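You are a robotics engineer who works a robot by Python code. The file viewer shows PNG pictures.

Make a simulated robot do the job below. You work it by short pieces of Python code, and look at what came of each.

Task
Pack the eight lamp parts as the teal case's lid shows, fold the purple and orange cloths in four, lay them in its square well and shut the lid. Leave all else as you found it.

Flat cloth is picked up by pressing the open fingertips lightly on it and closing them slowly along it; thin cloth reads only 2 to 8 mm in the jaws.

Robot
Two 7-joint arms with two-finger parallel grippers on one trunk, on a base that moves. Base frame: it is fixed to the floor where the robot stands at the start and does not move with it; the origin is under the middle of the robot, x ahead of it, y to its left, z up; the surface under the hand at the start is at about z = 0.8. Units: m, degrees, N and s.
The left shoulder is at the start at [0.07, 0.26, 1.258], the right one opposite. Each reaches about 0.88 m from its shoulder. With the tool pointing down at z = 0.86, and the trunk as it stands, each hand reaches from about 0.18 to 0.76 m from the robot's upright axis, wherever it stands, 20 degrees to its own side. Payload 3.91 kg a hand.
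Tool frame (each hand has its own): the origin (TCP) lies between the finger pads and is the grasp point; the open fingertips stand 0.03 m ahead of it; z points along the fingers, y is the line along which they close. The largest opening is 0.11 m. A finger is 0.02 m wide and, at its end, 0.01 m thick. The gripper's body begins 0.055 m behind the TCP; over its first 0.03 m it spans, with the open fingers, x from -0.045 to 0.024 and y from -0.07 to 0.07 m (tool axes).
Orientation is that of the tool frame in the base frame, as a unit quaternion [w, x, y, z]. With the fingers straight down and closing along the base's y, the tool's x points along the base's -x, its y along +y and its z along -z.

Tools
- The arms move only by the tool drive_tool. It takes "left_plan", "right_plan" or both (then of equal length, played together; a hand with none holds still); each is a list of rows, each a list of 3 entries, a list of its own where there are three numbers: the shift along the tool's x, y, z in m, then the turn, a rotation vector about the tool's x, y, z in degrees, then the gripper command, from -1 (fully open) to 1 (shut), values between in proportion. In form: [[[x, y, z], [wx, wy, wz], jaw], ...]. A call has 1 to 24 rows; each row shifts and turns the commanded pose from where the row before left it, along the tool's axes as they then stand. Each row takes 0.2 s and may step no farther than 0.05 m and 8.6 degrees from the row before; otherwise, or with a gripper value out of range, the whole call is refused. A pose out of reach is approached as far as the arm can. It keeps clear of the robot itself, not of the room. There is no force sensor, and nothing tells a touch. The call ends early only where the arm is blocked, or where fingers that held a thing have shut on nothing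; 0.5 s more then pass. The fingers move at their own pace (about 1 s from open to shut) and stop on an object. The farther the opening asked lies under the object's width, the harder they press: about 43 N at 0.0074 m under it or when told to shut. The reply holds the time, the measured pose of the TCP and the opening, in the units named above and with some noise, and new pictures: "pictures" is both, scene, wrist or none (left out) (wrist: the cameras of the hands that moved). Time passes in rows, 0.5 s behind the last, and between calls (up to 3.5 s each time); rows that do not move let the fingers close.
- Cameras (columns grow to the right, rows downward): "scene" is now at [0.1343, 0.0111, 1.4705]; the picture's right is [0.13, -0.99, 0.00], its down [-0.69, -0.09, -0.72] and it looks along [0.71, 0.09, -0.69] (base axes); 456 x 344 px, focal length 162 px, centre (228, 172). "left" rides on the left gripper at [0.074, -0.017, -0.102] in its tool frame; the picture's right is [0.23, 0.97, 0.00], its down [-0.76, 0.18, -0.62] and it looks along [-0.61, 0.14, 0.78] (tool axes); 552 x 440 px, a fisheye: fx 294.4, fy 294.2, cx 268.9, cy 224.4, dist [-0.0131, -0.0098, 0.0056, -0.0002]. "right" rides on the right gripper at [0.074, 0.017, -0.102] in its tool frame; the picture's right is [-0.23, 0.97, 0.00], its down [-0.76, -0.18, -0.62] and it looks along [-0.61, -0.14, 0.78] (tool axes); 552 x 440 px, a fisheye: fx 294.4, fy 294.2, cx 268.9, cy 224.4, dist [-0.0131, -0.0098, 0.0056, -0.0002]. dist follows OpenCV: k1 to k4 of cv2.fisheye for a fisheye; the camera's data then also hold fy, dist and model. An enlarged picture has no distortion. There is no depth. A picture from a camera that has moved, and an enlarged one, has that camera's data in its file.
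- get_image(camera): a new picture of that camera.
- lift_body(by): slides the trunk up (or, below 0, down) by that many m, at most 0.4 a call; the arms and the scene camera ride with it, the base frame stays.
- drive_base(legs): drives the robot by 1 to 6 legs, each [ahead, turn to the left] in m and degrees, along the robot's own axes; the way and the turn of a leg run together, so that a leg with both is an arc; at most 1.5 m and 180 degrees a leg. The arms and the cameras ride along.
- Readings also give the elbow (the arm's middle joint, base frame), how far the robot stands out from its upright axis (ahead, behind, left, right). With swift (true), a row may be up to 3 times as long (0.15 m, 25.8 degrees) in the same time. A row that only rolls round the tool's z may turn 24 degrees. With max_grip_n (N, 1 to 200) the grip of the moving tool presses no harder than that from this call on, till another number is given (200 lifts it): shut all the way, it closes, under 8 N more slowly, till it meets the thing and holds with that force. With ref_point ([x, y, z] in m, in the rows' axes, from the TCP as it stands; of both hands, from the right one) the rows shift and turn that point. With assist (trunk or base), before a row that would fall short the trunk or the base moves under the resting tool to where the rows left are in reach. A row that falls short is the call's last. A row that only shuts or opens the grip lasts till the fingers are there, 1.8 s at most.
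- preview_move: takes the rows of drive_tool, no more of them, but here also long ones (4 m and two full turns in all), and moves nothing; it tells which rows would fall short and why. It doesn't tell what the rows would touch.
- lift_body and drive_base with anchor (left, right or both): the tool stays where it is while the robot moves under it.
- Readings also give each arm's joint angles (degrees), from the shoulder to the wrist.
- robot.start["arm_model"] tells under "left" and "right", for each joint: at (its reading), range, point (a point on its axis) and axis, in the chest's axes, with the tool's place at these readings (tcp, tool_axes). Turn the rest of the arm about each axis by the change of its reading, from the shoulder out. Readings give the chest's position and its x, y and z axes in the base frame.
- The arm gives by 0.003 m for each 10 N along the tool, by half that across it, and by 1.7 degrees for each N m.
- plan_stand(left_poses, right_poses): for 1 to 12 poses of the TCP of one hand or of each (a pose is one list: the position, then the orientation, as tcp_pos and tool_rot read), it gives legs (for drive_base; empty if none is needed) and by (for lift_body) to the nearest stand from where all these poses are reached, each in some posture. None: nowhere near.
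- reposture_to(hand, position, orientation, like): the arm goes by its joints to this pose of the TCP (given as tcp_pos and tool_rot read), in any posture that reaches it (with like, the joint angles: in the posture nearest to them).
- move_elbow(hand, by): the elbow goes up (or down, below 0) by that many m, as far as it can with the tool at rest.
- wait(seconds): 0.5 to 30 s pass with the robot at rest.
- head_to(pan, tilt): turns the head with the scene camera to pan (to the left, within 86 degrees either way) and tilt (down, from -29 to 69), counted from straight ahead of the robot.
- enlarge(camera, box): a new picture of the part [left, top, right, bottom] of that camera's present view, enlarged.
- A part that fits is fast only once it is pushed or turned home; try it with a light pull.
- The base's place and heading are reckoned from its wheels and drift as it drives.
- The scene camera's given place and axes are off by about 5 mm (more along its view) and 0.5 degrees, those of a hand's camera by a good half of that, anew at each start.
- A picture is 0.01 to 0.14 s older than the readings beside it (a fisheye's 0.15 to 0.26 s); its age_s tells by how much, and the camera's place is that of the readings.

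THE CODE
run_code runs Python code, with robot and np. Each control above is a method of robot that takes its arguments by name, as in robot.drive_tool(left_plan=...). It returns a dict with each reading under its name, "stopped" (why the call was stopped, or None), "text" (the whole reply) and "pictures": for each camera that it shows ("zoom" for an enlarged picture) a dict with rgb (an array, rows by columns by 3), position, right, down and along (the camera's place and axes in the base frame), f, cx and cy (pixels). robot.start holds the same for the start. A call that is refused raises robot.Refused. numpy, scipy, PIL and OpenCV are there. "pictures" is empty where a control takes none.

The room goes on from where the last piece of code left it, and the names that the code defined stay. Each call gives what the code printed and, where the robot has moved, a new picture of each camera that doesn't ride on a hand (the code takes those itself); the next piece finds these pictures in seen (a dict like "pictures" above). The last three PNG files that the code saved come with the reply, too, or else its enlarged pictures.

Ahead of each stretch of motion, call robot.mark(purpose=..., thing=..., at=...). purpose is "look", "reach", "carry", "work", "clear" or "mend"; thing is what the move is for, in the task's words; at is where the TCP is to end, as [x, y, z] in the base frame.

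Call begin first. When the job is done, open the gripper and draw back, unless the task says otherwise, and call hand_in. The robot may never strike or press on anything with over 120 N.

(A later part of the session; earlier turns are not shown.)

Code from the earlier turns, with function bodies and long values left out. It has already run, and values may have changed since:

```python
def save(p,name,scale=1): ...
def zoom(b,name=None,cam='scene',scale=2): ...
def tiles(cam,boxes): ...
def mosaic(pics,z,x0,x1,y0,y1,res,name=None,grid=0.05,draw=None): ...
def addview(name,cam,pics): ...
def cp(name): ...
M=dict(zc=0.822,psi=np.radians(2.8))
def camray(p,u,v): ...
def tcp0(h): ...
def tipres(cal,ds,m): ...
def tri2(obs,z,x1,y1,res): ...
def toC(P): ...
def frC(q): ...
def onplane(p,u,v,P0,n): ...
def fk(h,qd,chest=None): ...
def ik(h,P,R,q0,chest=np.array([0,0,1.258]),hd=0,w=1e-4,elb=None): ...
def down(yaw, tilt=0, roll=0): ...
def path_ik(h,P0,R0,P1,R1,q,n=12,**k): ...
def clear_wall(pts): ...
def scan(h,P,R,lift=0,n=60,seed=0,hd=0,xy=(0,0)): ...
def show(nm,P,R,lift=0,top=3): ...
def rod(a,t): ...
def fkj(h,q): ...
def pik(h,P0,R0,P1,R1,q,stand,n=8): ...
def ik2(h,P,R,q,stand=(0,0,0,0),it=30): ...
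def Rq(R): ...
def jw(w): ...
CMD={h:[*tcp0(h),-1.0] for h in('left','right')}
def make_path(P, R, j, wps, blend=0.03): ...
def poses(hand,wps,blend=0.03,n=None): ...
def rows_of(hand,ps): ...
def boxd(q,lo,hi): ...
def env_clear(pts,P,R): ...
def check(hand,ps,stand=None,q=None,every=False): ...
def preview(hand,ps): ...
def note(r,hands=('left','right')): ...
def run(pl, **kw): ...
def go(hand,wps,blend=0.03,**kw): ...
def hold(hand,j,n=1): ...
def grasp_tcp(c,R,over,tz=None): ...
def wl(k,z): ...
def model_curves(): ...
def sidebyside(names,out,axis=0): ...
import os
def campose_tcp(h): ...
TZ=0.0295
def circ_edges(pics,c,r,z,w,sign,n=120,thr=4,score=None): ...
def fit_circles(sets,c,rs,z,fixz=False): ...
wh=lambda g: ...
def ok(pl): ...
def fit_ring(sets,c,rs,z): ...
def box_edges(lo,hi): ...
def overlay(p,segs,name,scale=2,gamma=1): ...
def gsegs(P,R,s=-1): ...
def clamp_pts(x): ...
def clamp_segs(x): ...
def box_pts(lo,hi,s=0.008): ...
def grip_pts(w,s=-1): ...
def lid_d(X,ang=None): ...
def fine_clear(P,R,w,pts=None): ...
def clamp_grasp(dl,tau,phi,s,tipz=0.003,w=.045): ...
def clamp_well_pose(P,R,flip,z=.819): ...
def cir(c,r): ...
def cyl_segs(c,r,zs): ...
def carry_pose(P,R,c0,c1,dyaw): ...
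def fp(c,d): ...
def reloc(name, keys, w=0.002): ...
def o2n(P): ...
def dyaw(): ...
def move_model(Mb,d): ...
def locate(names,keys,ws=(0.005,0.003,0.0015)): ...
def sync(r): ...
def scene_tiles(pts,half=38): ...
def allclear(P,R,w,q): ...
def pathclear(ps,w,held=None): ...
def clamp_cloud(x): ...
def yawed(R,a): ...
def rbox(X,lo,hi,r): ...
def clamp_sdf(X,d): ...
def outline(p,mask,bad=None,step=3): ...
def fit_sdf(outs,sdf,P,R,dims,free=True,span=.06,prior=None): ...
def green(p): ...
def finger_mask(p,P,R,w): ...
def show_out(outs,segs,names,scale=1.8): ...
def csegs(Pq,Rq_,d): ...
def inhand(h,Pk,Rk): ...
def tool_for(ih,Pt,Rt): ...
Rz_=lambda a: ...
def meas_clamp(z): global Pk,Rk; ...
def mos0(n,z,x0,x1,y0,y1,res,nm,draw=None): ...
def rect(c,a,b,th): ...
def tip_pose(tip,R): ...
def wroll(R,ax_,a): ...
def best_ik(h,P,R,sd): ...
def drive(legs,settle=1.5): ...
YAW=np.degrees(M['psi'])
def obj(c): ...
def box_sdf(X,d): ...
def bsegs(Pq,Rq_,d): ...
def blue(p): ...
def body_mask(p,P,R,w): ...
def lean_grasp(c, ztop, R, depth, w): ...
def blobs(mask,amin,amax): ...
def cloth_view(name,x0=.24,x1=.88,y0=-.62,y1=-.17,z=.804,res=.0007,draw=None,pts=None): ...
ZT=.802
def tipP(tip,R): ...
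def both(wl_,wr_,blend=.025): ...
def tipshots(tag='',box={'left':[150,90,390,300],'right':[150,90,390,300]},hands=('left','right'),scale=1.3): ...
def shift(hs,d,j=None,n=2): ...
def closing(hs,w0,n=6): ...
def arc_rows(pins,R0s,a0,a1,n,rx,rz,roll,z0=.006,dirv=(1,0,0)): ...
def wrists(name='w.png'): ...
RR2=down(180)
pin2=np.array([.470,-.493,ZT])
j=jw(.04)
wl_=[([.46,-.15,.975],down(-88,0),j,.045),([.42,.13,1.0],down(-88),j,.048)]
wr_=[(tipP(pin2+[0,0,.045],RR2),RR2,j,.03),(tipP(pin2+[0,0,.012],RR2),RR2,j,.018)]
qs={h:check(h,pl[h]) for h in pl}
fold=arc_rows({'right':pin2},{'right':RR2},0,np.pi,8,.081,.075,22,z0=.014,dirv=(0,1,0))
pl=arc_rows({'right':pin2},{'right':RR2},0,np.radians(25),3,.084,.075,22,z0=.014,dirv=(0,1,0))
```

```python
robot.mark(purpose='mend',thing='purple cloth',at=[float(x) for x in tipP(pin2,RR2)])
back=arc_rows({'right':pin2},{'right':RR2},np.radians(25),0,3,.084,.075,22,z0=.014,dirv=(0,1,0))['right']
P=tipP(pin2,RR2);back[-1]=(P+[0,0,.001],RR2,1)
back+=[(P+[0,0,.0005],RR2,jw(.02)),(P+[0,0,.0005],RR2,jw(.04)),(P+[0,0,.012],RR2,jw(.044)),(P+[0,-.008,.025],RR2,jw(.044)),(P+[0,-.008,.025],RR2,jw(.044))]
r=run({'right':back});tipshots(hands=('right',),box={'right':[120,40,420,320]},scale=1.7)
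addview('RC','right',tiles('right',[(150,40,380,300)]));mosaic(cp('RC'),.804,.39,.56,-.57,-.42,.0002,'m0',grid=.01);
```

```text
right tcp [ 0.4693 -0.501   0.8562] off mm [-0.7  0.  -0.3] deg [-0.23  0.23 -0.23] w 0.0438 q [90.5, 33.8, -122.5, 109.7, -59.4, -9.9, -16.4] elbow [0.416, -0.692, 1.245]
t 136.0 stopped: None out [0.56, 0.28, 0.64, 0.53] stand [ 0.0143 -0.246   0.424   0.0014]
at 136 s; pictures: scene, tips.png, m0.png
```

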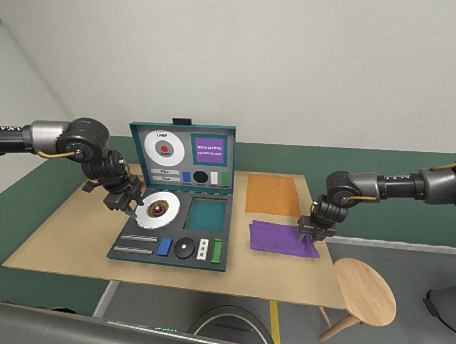

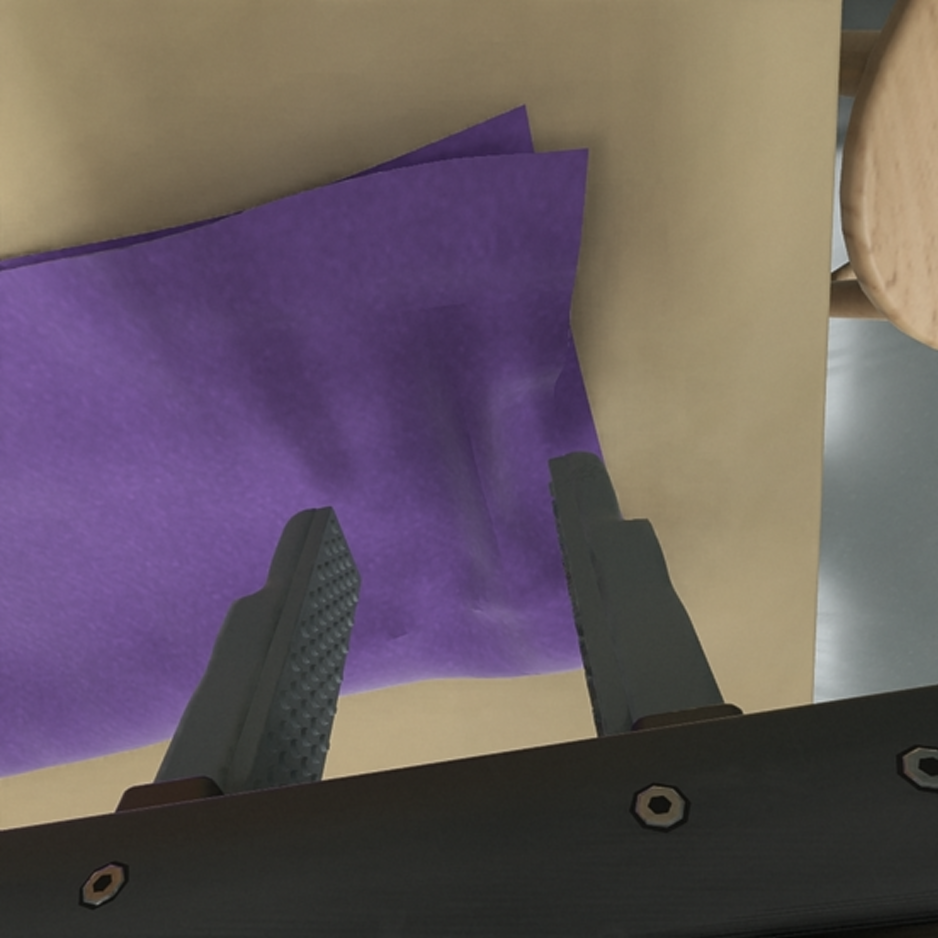

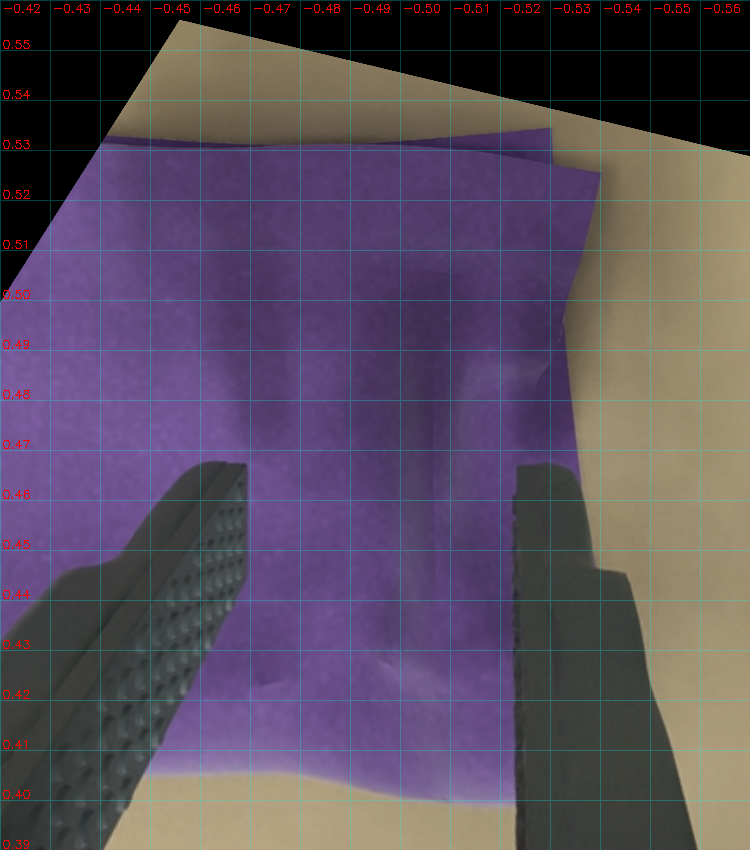

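```python
def sweep(h,inw,w0,share=.85,n=12):
    # close while the hand moves inward, so that mostly the outer finger travels
    P,R=CMD[h][:2];o=[]
    for w in np.linspace(w0,.008,n+1)[1:]: o.append((P+np.array(inw)*(w0-w)*(share-.5),R,jw(w)))
    return o+[(o[-1][0],R,1)]*2
w0=.048;pin2=np.array([.468,-.5335+w0/2,ZT]);j=jw(w0)
robot.mark(purpose='mend',thing='purple cloth',at=[float(x) for x in tipP(pin2,RR2)])
r=run({'right':[(tipP(pin2+[0,0,dz],RR2),RR2,j) for dz in(.016,.007,.001,-.0025,-.0025)]})
tipshots('1',hands=('right',),box={'right':[120,40,420,320]},scale=1.4)
r=run({'right':sweep('right',[0,1,0],w0)});tipshots('2',hands=('right',),box={'right':[120,40,420,320]},scale=1.7)
cloth_view('m0',x0=.33,x1=.62,res=.0005,pts=[[.48,-.31,.8],[.48,-.46,.8]]);
```

```text
right tcp [ 0.4674 -0.5093  0.8313] off mm [-0.6  0.2  2.3] deg [ 0.11  0.11 -0.23] w 0.0477 q [87.3, 34.5, -123.2, 107.0, -57.0, -11.6, -19.8] elbow [0.4121, -0.697, 1.2269]
t 137.3 stopped: None out [0.55, 0.28, 0.64, 0.53] stand [ 0.0134 -0.2458  0.4183  0.0016]
right tcp [ 0.4673 -0.4956  0.8314] off mm [-0.7 -0.1  2.4] deg [-0.   -0.34  0.  ] w 0.0024 q [86.9, 32.8, -122.5, 107.2, -57.6, -12.4, -17.9] elbow [0.418, -0.686, 1.225]
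t 140.3 stopped: None out [0.55, 0.28, 0.64, 0.52] stand [ 0.0132 -0.2458  0.4183  0.0015]
at 140 s; pictures: scene, tips1.png, tips2.png, m0.png
```

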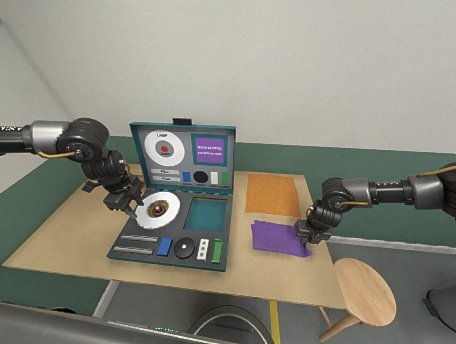

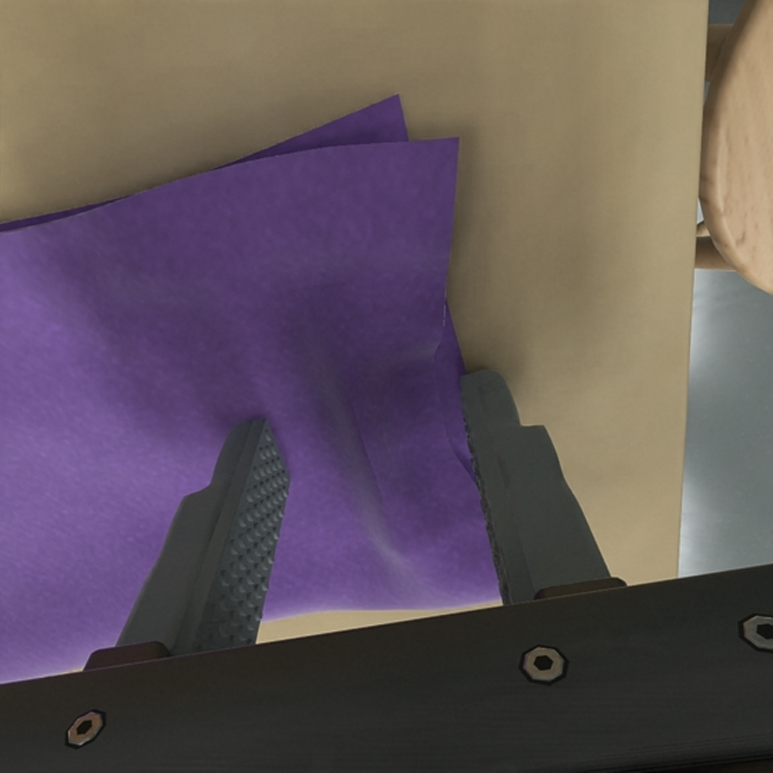

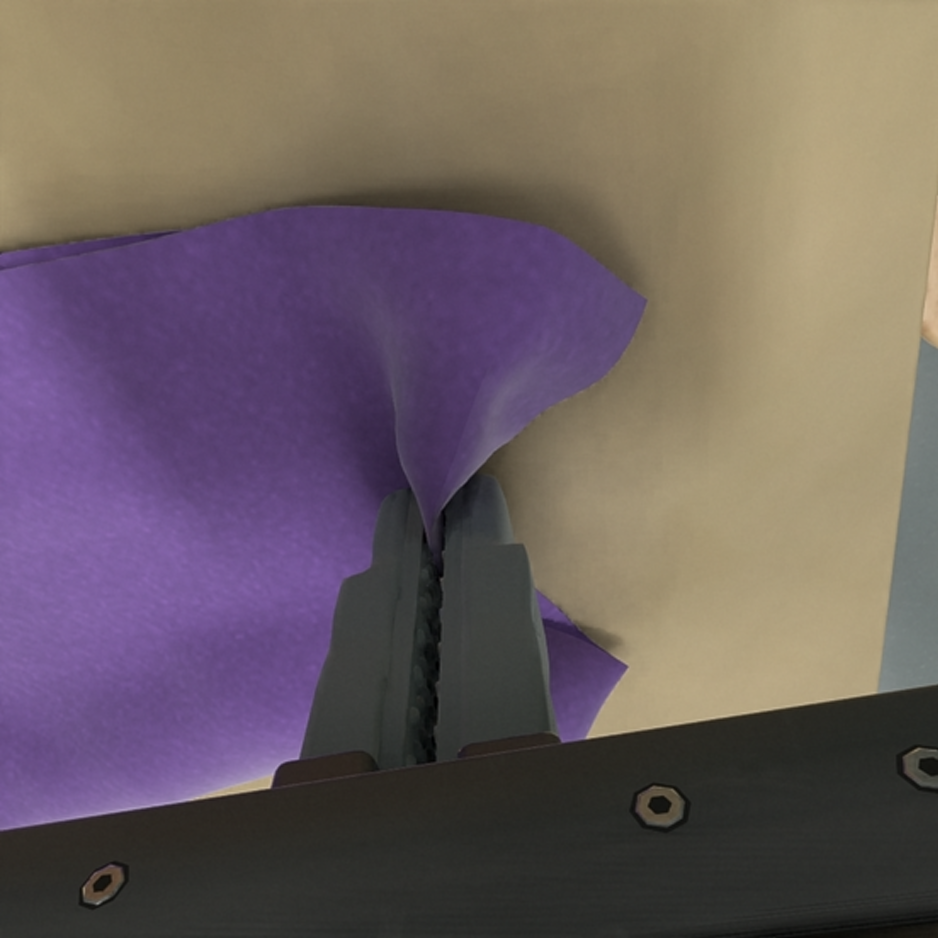

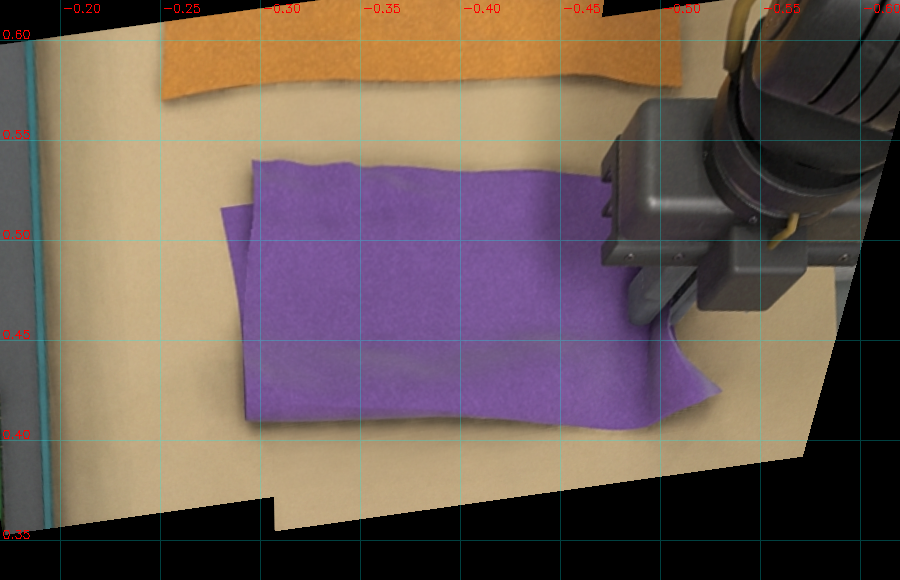

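```python
pin2=np.array([.468,CMD['right'][0][1],ZT])
robot.mark(purpose='work',thing='purple cloth',at=[.468,-.33,.845])
pl=arc_rows({'right':pin2},{'right':RR2},0,np.radians(60),5,.077,.07,22,z0=.016,dirv=(0,1,0));pl['right'].append(pl['right'][-1])
r=run(pl);tipshots(hands=('right',),box={'right':[120,20,420,320]},scale=1.7)
zoom([255,205,335,265],'z2')
```

```text
right tcp [ 0.4672 -0.4533  0.8965] off mm [-0.8 -0.1 -0.7] deg [-0.12 -0.24 -0.1 ] w 0.0026 q [94.6, 22.3, -120.5, 111.9, -69.0, -6.8, -1.9] elbow [0.447, -0.622, 1.275]
t 141.9 stopped: None out [0.55, 0.28, 0.64, 0.45] stand [ 0.014  -0.2462  0.4183  0.0036]
at 142 s; pictures: scene, tips.png, z2.png
```

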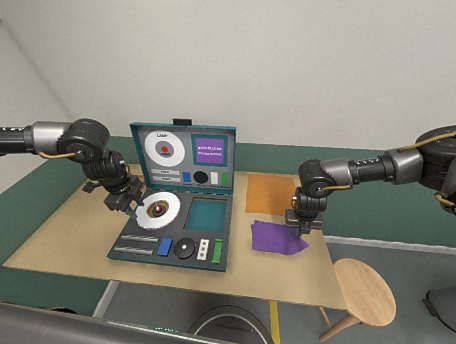

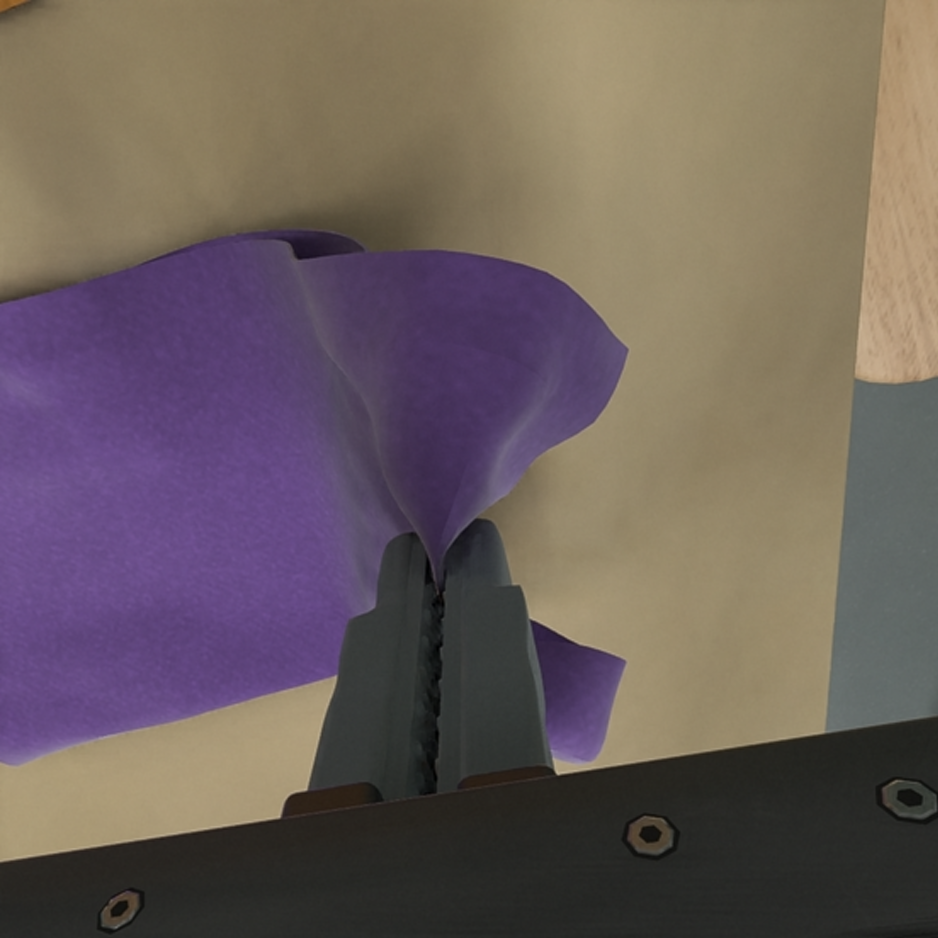

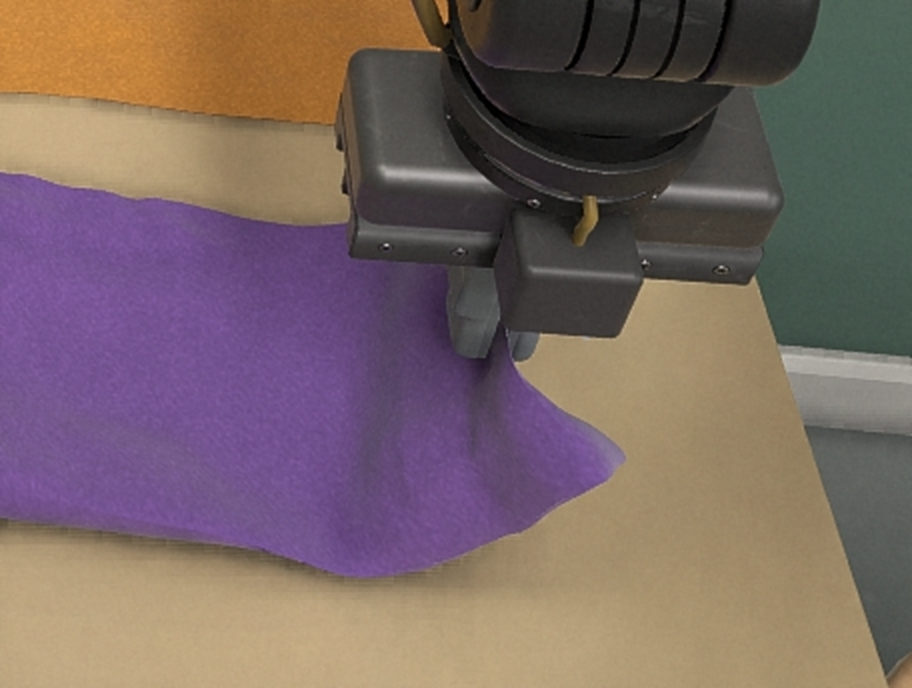

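```python
def rest_arc(pin,R0,a0,r0,r1,n,rx,rz,z0,dirv=(0,1,0),a1=180):
    dirv=np.array(dirv,float);axr=np.cross([0,0,1],dirv);o=[]
    for t in np.linspace(0,1,n+1)[1:]:
        a=np.radians(a0+(a1-a0)*t);R=wroll(R0,axr,r0+(r1-r0)*t);o.append((tipP(pin+dirv*rx*(1-np.cos(a))+[0,0,z0*a/np.pi+rz*np.sin(a)],R),R,1))
    return o
for roll in(30,38,45,52):
    ps=rest_arc(pin2,RR2,60,22/3,roll,9,.077,.07,.024);check('right',ps);preview('right',ps)
```

```text
right 9 rows; ikerr 0.0000 q [  87.  -15. -129.   79.  -82.    7.    4.] elbow [ 0.442 -0.38   1.224] {'lid': 0.111, 'lwall': 0.795, 'bwall': 0.26, 'table': 0.038}
every row is in reach
right 9 rows; ikerr 0.0093 q [  87.  -21. -136.   75.  -82.   12.    4.] elbow [ 0.428 -0.347  1.222] {'lid': 0.1, 'lwall': 0.775, 'bwall': 0.26, 'table': 0.023}
every row is in reach
right 9 rows; ikerr 0.0321 q [  87.  -21. -137.   75.  -82.   13.    4.] elbow [ 0.428 -0.348  1.221] {'lid': 0.091, 'lwall': 0.776, 'bwall': 0.259, 'table': 0.01}
right hand would fall short: row 8, 9 (row 8: joint 2, 5 at its end (1 is at the shoulder); short by 0.007 m and 2.0 degrees; the last pose is in reach with the trunk moved by 0.15 m; with assist the robot looks for a place from which the rows are in reach)
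right 9 rows; ikerr 0.0549 q [  87.  -21. -138.   76.  -82.   13.    5.] elbow [ 0.428 -0.348  1.219] {'lid': 0.083, 'lwall': 0.778, 'bwall': 0.259, 'table': -0.003}
right hand would fall short: row 7, 8, 9 (row 7: joint 2, 5 at its end (1 is at the shoulder); short by 0.007 m and 2.0 degrees; no clear posture reaches the last pose from here; it does with the tool turned by [15.0, 0.0, 0.0] degrees about the base axes; with assist the robot looks for a place from which the rows are in reach)
at 142 s; pictures: scene
```

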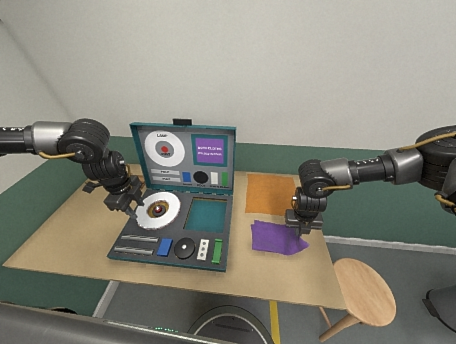

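```python
ps=rest_arc(pin2,RR2,60,22/3,37,9,.078,.07,.024);ps.append(ps[-1]);ok({'right':ps})
r=run({'right':ps});tipshots(hands=('right',),box={'right':[90,20,450,320]},scale=1.7)
zoom([240,205,320,265],'z2')
```

```text
right tcp [ 0.4672 -0.3214  0.8488] off mm [-0.8  0.3 -0.8] deg [ 0.02 -0.04 -0.11] w 0.0026 q [87.2, -23.7, -138.2, 72.5, -81.3, 15.4, 3.5] elbow [0.421, -0.332, 1.221]
t 144.3 stopped: None out [0.55, 0.28, 0.64, 0.34] stand [ 0.014  -0.2463  0.424   0.002 ]
at 144 s; pictures: scene, tips.png, z2.png
```

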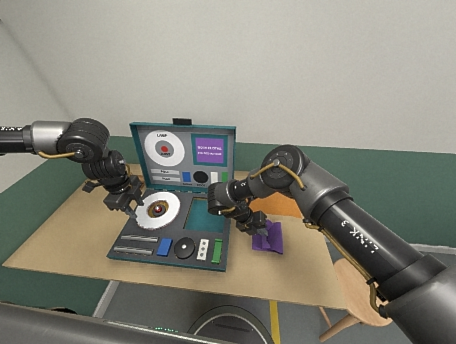

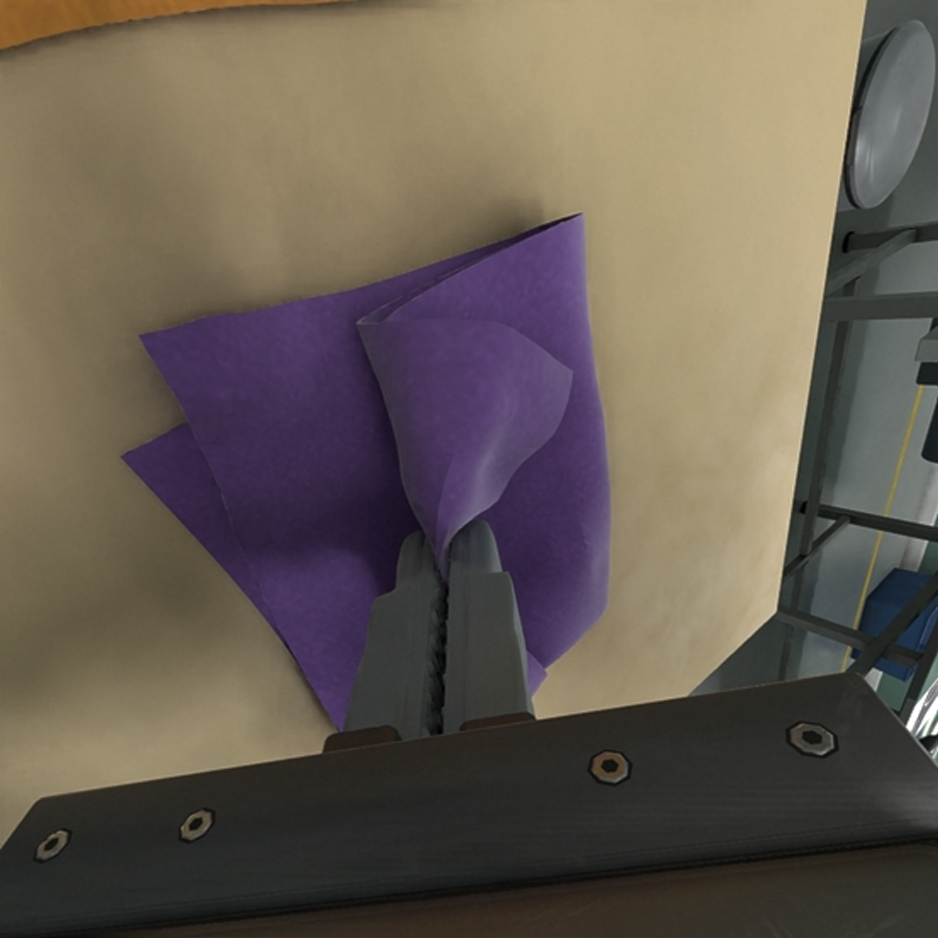

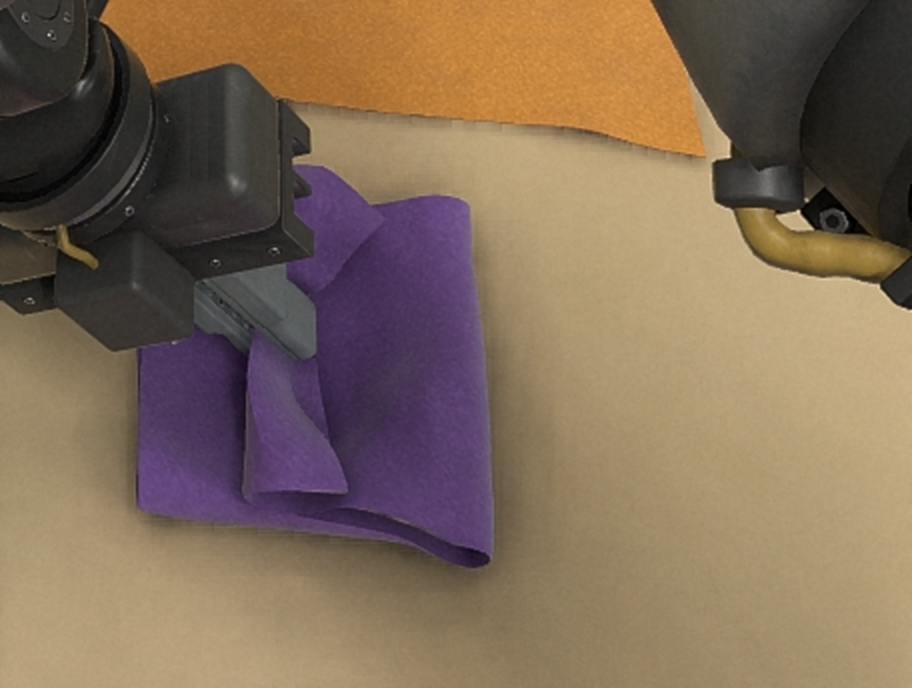

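```python
P,R=CMD['right'][:2];tip=P+R[:,2]*TZ;j=jw(.045)
def rp(d,roll): R_=wroll(RR2,[-1,0,0],roll);return (tipP(tip+np.array(d),R_),R_,j)
ps=[rp([0,0,.001],37),rp([0,.004,.006],35),rp([0,.014,.014],31),rp([0,.028,.026],25),rp([0,.04,.045],18),rp([0,.04,.07],11),rp([0,.02,.09],4),rp([0,.0,.1],0)];ok({'right':ps})
robot.mark(purpose='clear',thing='purple cloth',at=[float(x) for x in ps[-1][0]])
r=run({'right':ps+[ps[-1]]});tipshots(hands=('right',),box={'right':[130,20,430,300]},scale=1.7)
zoom([240,205,320,265],'z2')
```

```text
right tcp [ 0.4669 -0.339   0.9554] off mm [-1.1  0.5 -0.1] deg [0. 0. 0.] w 0.0453 q [101.7, 11.5, -115.9, 111.1, -64.1, 2.5, 8.0] elbow [0.457, -0.551, 1.323]
t 146.7 stopped: None out [0.55, 0.28, 0.64, 0.38] stand [ 0.0139 -0.2463  0.424   0.002 ]
at 147 s; pictures: scene, tips.png, z2.png
```

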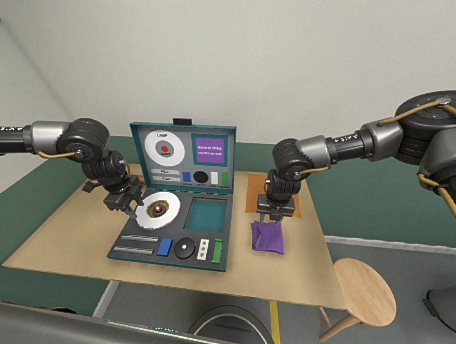

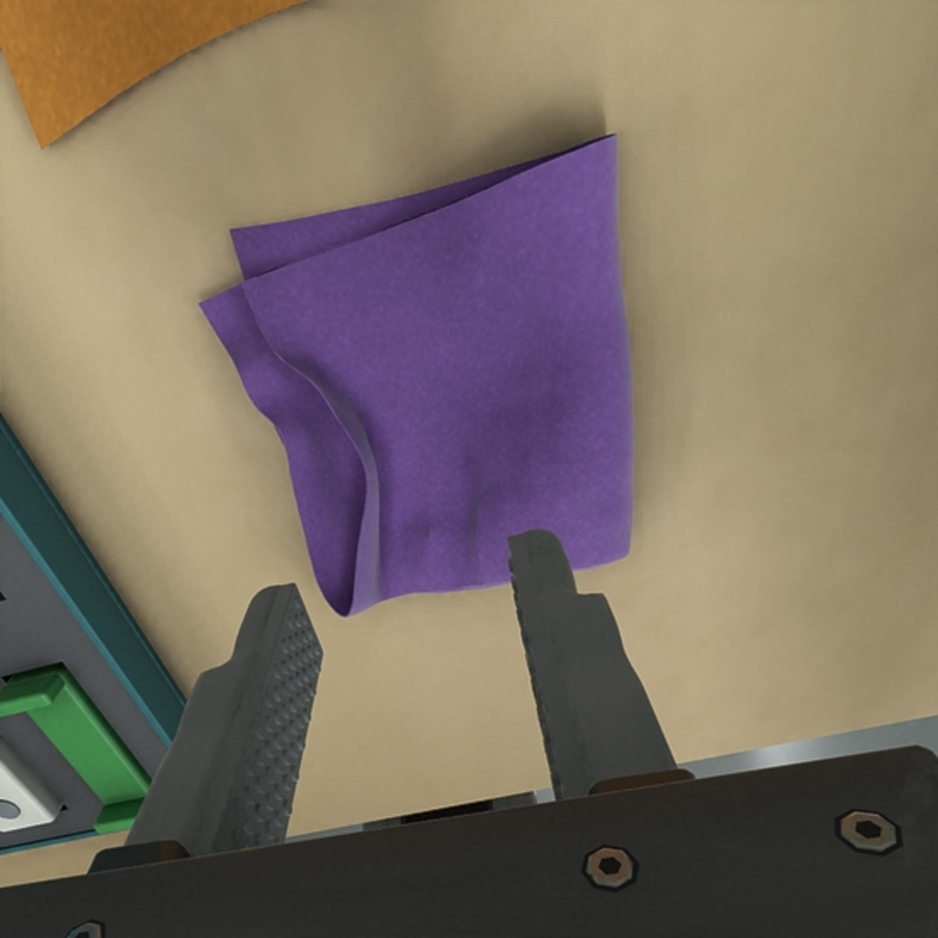

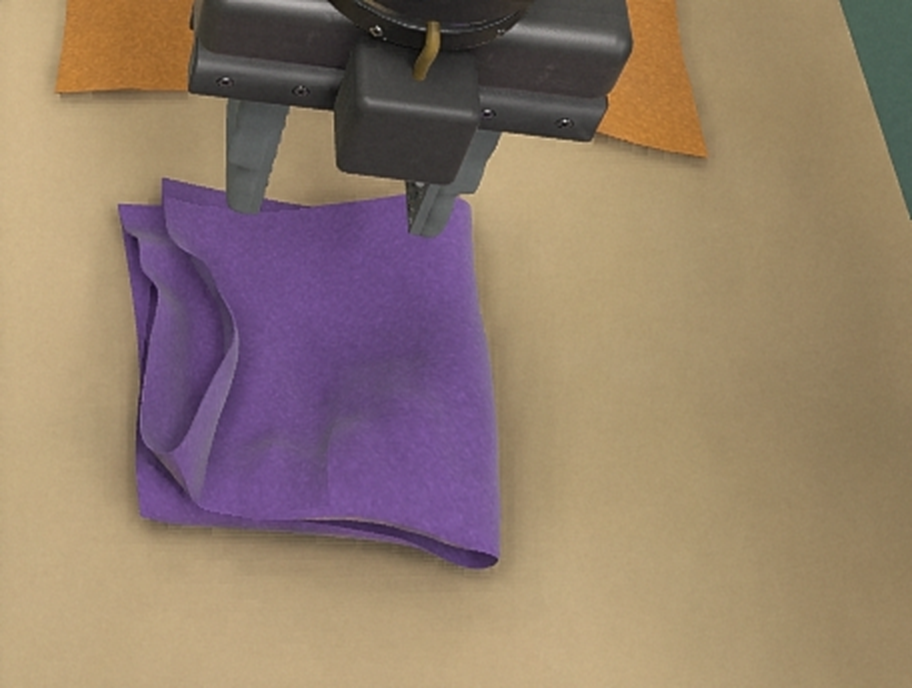

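```python
cloth_view('a',x0=.37,x1=.57,y0=-.46,y1=-.25,z=.808,res=.0003,pts=[[.47,-.355,.8]])
addview('RC','right',tiles('right',[(170,40,370,240)]));mosaic(cp('RC'),.808,.37,.57,-.46,-.25,.0003,'b');sidebyside(['a','b'],'c',1);os.remove('a.png');os.remove('b.png')
print(wl('sq',.807),YAW)
Rs=down(180)
for roll in(-15,-25):
    R_=wroll(Rs,[-1,0,0],roll)
    ps=poses('right',[(tipP([.47,-.38,.81],Rs),Rs,1,.048),(tipP([.48,-.3,.95],Rs),Rs,1,.048),(tipP([.529,-.03,.93],R_),R_,1,.048),(tipP([.529,-.1,.815],R_),R_,1,.048)]);check('right',ps);preview('right',ps)
```

```text
[ 0.5298 -0.0786  0.807 ] 2.292385833297414
right 15 rows; ikerr 0.0078 q [  76.  -14. -102.   54.  -61.   -1.  -21.] elbow [ 0.431 -0.38   1.165] {'lid': 0.025, 'lwall': 0.652, 'bwall': 0.192, 'table': 0.05}
right hand would fall short: row 12 (row 12: joint 2 at its end (1 is at the shoulder); short by 0.004 m and 0.0 degrees; another posture of the arm reaches the last pose; with assist the robot looks for a place from which the rows are in reach)
right 15 rows; ikerr 0.0000 q [  80.   -8. -116.   67.  -40.    5.  -11.] elbow [ 0.448 -0.422  1.186] {'lid': 0.023, 'lwall': 0.671, 'bwall': 0.193, 'table': 0.035}
every row is in reach
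at 147 s; pictures: scene, c.png
```

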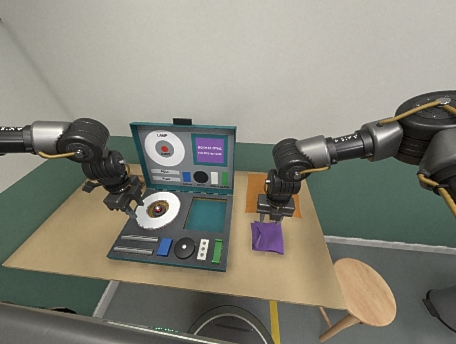

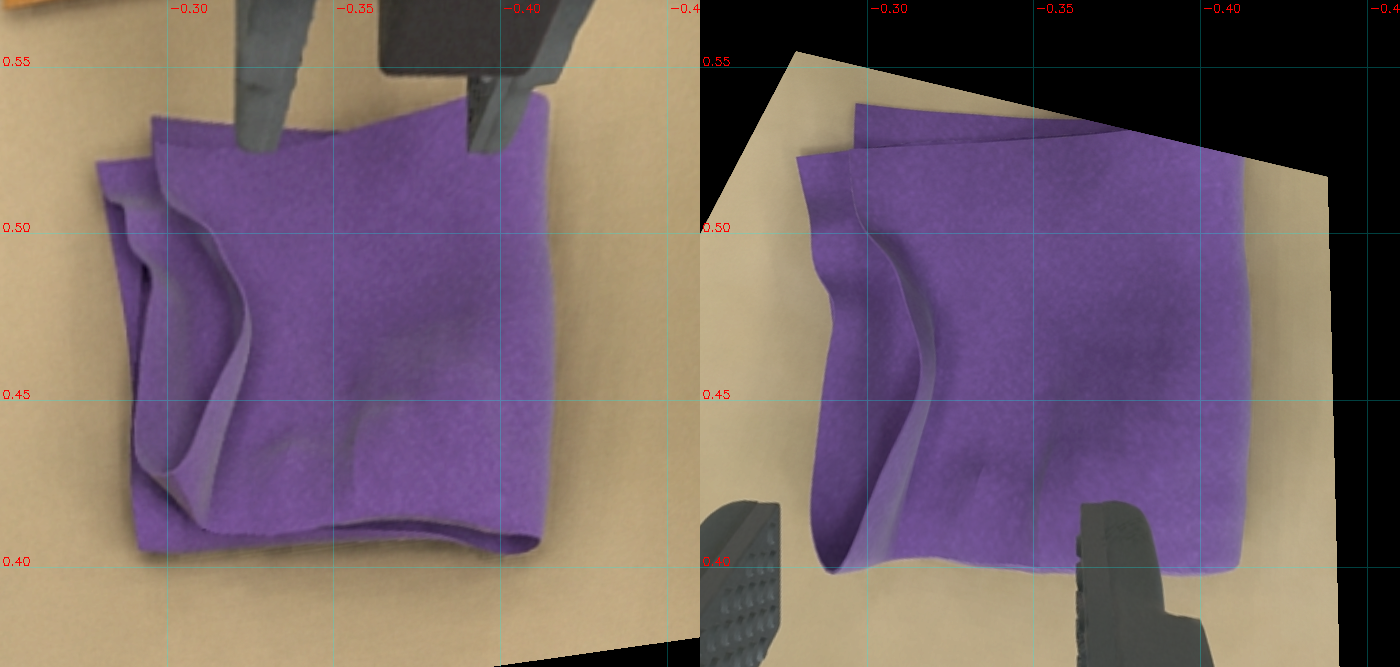

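```python
w0=.05;pin3=np.array([.468,-.419+w0/2,ZT]);j=jw(w0)
robot.mark(purpose='reach',thing='purple cloth',at=[float(x) for x in tipP(pin3,Rs)])
ps=poses('right',[(tipP(pin3+[0,0,.045],Rs),Rs,j,.04),(tipP(pin3+[0,0,.014],Rs),Rs,j,.018)],blend=.02)+[(tipP(pin3+[0,0,dz],Rs),Rs,j) for dz in(.006,.001,-.0025,-.0025)]
r=run({'right':ps})
tipshots('1',hands=('right',),box={'right':[120,40,420,320]},scale=1.2)
r=run({'right':sweep('right',[0,1,0],w0)});tipshots('2',hands=('right',),box={'right':[120,40,420,320]},scale=1.7)
zoom([240,205,320,265],'z2')
```

```text
right tcp [ 0.4674 -0.3941  0.8319] off mm [-0.6 -0.1  2.9] deg [ 0.34 -0.11 -0.11] w 0.0502 q [88.2, 16.9, -124.2, 104.0, -56.2, -9.7, -4.8] elbow [0.455, -0.589, 1.23]
t 148.8 stopped: None out [0.55, 0.28, 0.64, 0.42] stand [ 0.013  -0.2459  0.4183  0.0006]
right tcp [ 0.4674 -0.3798  0.8322] off mm [-0.6 -0.5  3.2] deg [-0.   -0.23 -0.11] w 0.0029 q [87.9, 14.8, -123.4, 103.0, -57.1, -9.4, -3.3] elbow [0.458, -0.574, 1.228]
t 152.2 stopped: None out [0.55, 0.28, 0.64, 0.4] stand [ 0.0128 -0.246   0.4183  0.0004]
at 152 s; pictures: scene, tips1.png, tips2.png, z2.png
```

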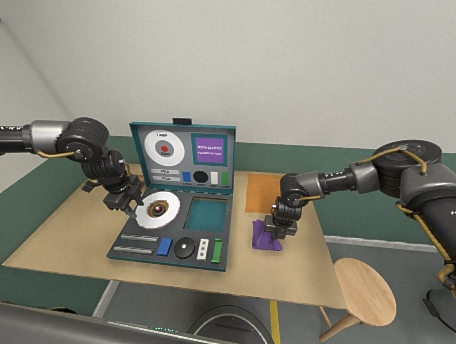

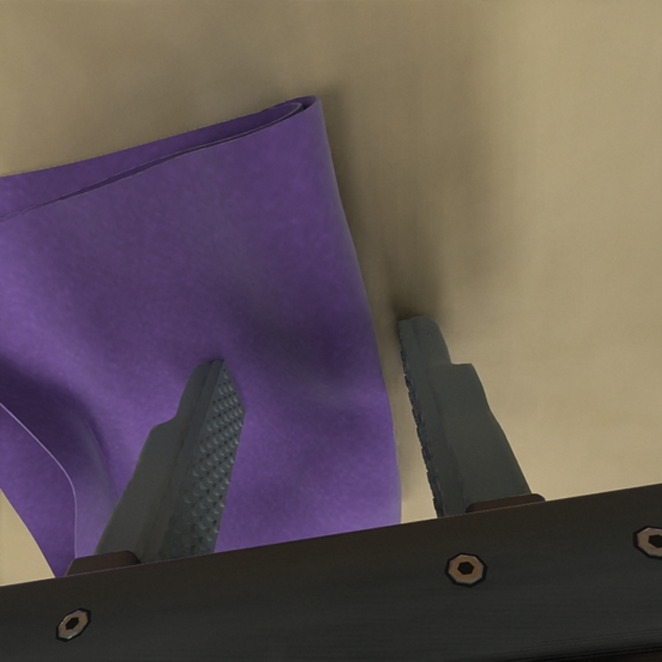

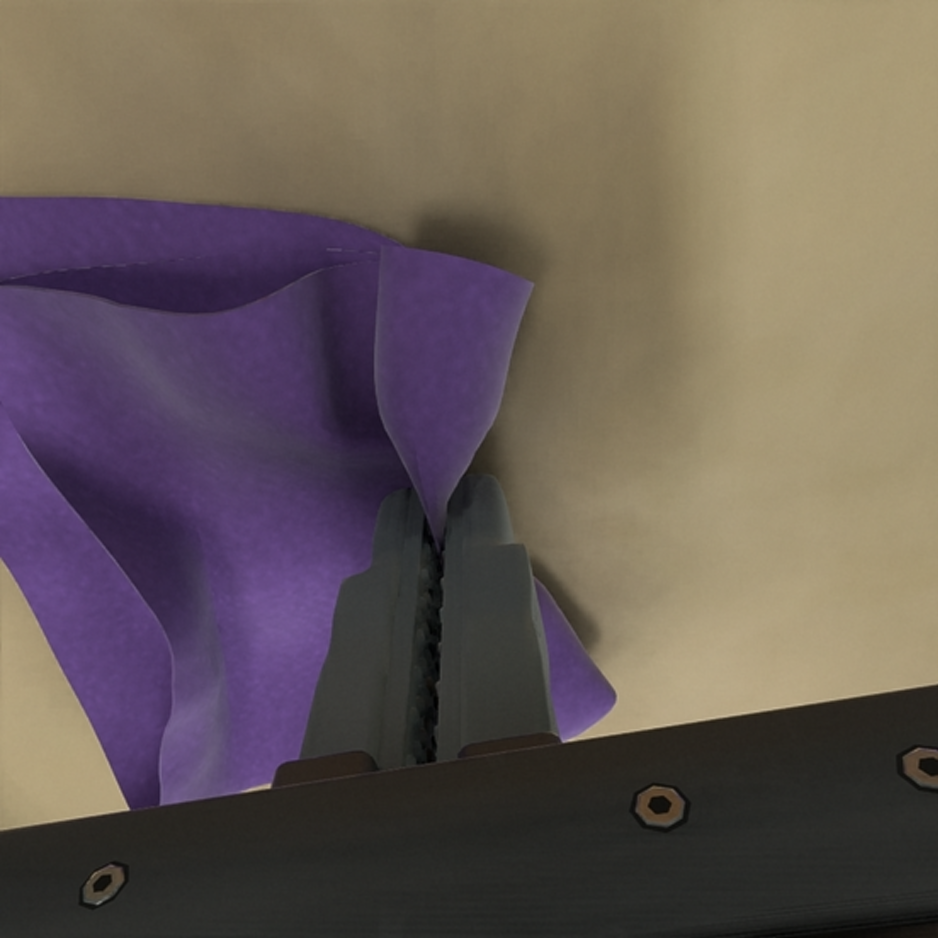

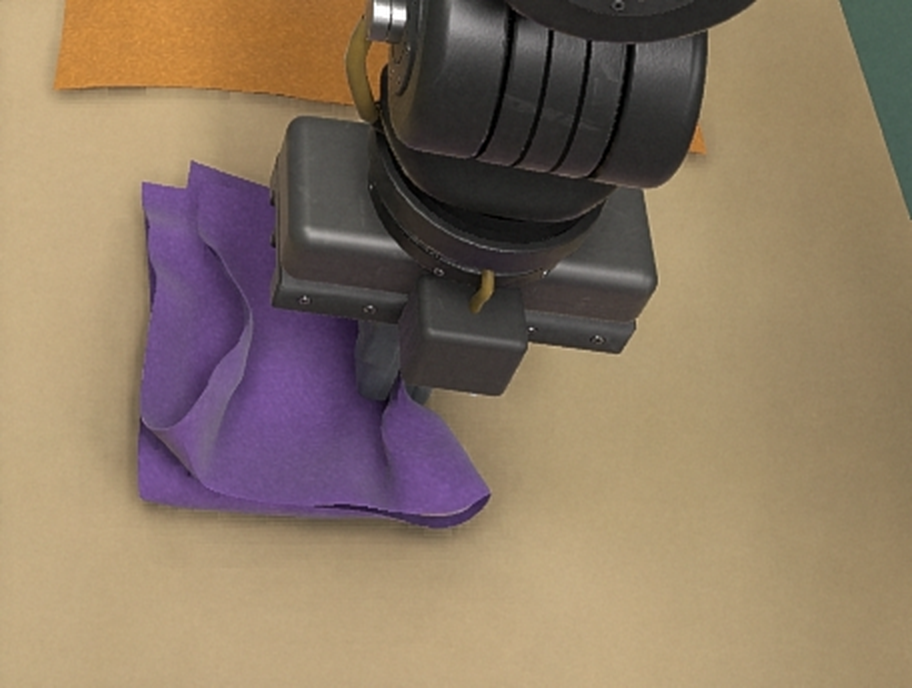

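```python
import inspect
S=robot.get_image(camera='scene')['pictures']['scene'];save(S,'s.png',2.5)
wrists()
cloth_view('cv.png',x0=.24,x1=.88,y0=-.62,y1=.05,pts=[[x,y,.8] for x in(.33,.48,.72) for y in(-.07,-.29,-.48)],res=.0008)
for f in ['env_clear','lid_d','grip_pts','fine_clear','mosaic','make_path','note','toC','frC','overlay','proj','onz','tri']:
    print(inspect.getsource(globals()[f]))
print(M,YAW)
```

```text
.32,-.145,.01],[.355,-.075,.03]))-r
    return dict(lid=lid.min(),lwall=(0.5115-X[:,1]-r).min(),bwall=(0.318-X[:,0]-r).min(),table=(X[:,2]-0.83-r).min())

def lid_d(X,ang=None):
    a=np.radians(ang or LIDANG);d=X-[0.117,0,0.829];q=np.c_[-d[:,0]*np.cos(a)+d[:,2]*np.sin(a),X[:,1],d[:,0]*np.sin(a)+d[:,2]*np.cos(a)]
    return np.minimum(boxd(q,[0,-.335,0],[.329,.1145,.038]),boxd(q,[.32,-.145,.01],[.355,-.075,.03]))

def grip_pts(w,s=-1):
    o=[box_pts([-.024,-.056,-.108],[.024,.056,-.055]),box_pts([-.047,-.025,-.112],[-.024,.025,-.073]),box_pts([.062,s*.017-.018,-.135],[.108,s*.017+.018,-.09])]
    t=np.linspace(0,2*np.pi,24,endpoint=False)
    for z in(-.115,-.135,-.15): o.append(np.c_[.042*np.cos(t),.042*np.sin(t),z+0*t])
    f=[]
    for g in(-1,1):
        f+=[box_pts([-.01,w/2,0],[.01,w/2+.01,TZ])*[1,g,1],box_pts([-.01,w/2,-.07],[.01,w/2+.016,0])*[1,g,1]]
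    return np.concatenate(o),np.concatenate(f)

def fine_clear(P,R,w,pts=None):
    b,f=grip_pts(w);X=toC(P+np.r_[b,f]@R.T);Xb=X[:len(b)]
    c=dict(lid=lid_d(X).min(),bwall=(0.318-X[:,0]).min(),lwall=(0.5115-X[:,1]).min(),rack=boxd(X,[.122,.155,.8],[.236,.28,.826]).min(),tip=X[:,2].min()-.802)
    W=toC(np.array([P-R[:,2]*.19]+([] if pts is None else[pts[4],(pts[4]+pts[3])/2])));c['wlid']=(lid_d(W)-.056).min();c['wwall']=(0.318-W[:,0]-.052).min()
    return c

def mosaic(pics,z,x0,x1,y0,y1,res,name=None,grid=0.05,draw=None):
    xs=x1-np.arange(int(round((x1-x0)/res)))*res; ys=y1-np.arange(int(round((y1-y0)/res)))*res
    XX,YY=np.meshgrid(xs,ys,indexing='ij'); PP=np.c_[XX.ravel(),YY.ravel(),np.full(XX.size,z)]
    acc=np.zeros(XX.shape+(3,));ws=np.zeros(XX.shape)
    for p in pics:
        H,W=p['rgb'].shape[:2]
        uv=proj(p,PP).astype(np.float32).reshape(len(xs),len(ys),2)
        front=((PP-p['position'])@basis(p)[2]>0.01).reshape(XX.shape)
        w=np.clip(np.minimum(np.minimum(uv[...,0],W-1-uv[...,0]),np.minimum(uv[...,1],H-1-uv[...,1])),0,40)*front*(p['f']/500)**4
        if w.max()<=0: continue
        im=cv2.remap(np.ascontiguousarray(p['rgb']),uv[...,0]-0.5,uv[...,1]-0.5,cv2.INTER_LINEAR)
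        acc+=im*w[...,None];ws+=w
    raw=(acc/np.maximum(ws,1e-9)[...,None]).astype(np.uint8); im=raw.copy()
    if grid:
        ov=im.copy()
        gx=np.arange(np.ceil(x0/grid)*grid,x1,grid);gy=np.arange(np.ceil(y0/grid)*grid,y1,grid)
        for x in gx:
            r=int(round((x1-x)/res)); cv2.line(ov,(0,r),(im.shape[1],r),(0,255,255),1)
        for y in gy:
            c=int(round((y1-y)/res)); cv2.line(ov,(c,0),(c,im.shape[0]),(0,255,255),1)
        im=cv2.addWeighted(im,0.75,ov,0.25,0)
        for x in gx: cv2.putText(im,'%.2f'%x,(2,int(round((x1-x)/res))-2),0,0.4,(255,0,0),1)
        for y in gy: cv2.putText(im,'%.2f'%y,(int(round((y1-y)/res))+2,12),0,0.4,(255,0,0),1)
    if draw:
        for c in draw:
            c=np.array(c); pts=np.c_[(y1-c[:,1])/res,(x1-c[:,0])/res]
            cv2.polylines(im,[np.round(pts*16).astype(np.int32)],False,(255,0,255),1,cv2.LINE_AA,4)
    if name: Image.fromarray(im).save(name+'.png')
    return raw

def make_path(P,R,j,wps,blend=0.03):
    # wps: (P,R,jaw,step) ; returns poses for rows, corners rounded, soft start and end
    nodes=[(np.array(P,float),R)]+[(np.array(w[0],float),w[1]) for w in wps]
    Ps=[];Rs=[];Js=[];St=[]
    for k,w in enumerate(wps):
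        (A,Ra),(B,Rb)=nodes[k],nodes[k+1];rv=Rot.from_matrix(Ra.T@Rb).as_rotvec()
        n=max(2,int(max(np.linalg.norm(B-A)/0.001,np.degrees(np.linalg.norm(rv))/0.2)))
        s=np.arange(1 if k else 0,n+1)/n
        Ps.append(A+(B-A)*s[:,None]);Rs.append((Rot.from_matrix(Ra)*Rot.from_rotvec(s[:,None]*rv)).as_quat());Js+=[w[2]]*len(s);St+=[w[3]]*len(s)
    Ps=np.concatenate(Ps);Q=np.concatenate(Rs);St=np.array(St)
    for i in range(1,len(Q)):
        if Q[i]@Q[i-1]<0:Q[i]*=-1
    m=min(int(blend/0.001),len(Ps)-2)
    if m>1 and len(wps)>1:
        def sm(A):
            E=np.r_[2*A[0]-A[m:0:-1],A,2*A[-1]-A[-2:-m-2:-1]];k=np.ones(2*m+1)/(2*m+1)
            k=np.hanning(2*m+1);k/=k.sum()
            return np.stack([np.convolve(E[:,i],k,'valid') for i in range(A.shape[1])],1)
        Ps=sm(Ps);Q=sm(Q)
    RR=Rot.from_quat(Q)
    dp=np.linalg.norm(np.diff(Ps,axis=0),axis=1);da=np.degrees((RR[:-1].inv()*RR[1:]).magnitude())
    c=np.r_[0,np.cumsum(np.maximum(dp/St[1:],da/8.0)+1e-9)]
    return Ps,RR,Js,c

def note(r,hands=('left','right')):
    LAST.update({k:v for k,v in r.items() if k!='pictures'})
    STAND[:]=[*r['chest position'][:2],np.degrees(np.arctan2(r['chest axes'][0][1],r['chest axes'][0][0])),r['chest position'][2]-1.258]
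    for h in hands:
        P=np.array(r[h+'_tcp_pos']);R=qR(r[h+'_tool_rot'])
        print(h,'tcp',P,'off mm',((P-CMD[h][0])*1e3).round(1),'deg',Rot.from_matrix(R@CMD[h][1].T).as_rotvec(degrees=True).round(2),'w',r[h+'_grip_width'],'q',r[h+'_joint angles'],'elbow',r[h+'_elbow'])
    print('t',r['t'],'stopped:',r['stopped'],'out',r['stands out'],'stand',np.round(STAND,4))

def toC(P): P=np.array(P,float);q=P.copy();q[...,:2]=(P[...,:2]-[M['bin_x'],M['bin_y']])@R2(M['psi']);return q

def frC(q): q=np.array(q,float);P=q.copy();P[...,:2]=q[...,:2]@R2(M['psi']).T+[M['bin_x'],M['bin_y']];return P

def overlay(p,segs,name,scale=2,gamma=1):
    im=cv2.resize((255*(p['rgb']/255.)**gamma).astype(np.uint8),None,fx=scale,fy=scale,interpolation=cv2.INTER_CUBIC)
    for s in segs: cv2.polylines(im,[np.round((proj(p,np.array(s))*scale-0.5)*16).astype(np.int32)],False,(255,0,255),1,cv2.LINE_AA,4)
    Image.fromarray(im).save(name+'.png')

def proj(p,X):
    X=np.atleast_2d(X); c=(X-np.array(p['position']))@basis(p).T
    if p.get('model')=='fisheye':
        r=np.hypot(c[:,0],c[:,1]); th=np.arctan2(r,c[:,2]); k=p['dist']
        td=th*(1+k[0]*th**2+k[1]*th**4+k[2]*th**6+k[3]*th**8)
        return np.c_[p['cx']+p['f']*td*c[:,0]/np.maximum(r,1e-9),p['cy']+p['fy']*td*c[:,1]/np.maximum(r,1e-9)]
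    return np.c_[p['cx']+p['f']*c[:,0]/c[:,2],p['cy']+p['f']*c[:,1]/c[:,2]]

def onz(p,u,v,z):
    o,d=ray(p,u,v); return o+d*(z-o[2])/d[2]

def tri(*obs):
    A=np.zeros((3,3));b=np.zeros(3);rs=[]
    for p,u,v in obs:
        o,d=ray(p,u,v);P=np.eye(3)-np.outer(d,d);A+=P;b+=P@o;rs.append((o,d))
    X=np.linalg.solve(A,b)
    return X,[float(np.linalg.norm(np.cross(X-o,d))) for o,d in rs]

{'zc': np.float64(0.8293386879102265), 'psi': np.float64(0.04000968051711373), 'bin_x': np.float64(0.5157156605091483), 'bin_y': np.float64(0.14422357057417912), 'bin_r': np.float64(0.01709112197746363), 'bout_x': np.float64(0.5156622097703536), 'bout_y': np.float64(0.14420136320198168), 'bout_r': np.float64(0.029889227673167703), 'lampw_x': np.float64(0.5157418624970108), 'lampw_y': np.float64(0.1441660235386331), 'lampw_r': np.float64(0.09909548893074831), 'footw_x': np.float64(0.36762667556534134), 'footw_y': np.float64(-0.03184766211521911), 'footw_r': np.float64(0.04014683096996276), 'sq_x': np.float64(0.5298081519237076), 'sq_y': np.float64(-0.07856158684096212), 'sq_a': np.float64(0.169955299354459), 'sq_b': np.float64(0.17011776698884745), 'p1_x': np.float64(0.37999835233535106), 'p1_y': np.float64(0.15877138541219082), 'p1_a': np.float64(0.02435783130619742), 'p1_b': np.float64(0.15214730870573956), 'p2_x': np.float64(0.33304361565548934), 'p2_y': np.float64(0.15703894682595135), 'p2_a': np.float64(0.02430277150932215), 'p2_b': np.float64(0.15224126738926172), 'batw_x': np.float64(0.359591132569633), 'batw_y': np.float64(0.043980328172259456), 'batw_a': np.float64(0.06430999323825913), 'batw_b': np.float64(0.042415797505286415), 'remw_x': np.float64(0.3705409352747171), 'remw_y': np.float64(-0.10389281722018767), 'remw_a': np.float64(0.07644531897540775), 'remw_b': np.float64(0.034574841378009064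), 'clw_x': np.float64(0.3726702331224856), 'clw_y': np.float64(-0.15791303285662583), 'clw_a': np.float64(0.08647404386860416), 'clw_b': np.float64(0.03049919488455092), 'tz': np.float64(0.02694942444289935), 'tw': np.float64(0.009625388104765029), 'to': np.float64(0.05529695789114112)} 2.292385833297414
at 152 s; pictures: s.png, w.png, cv.png.png
```

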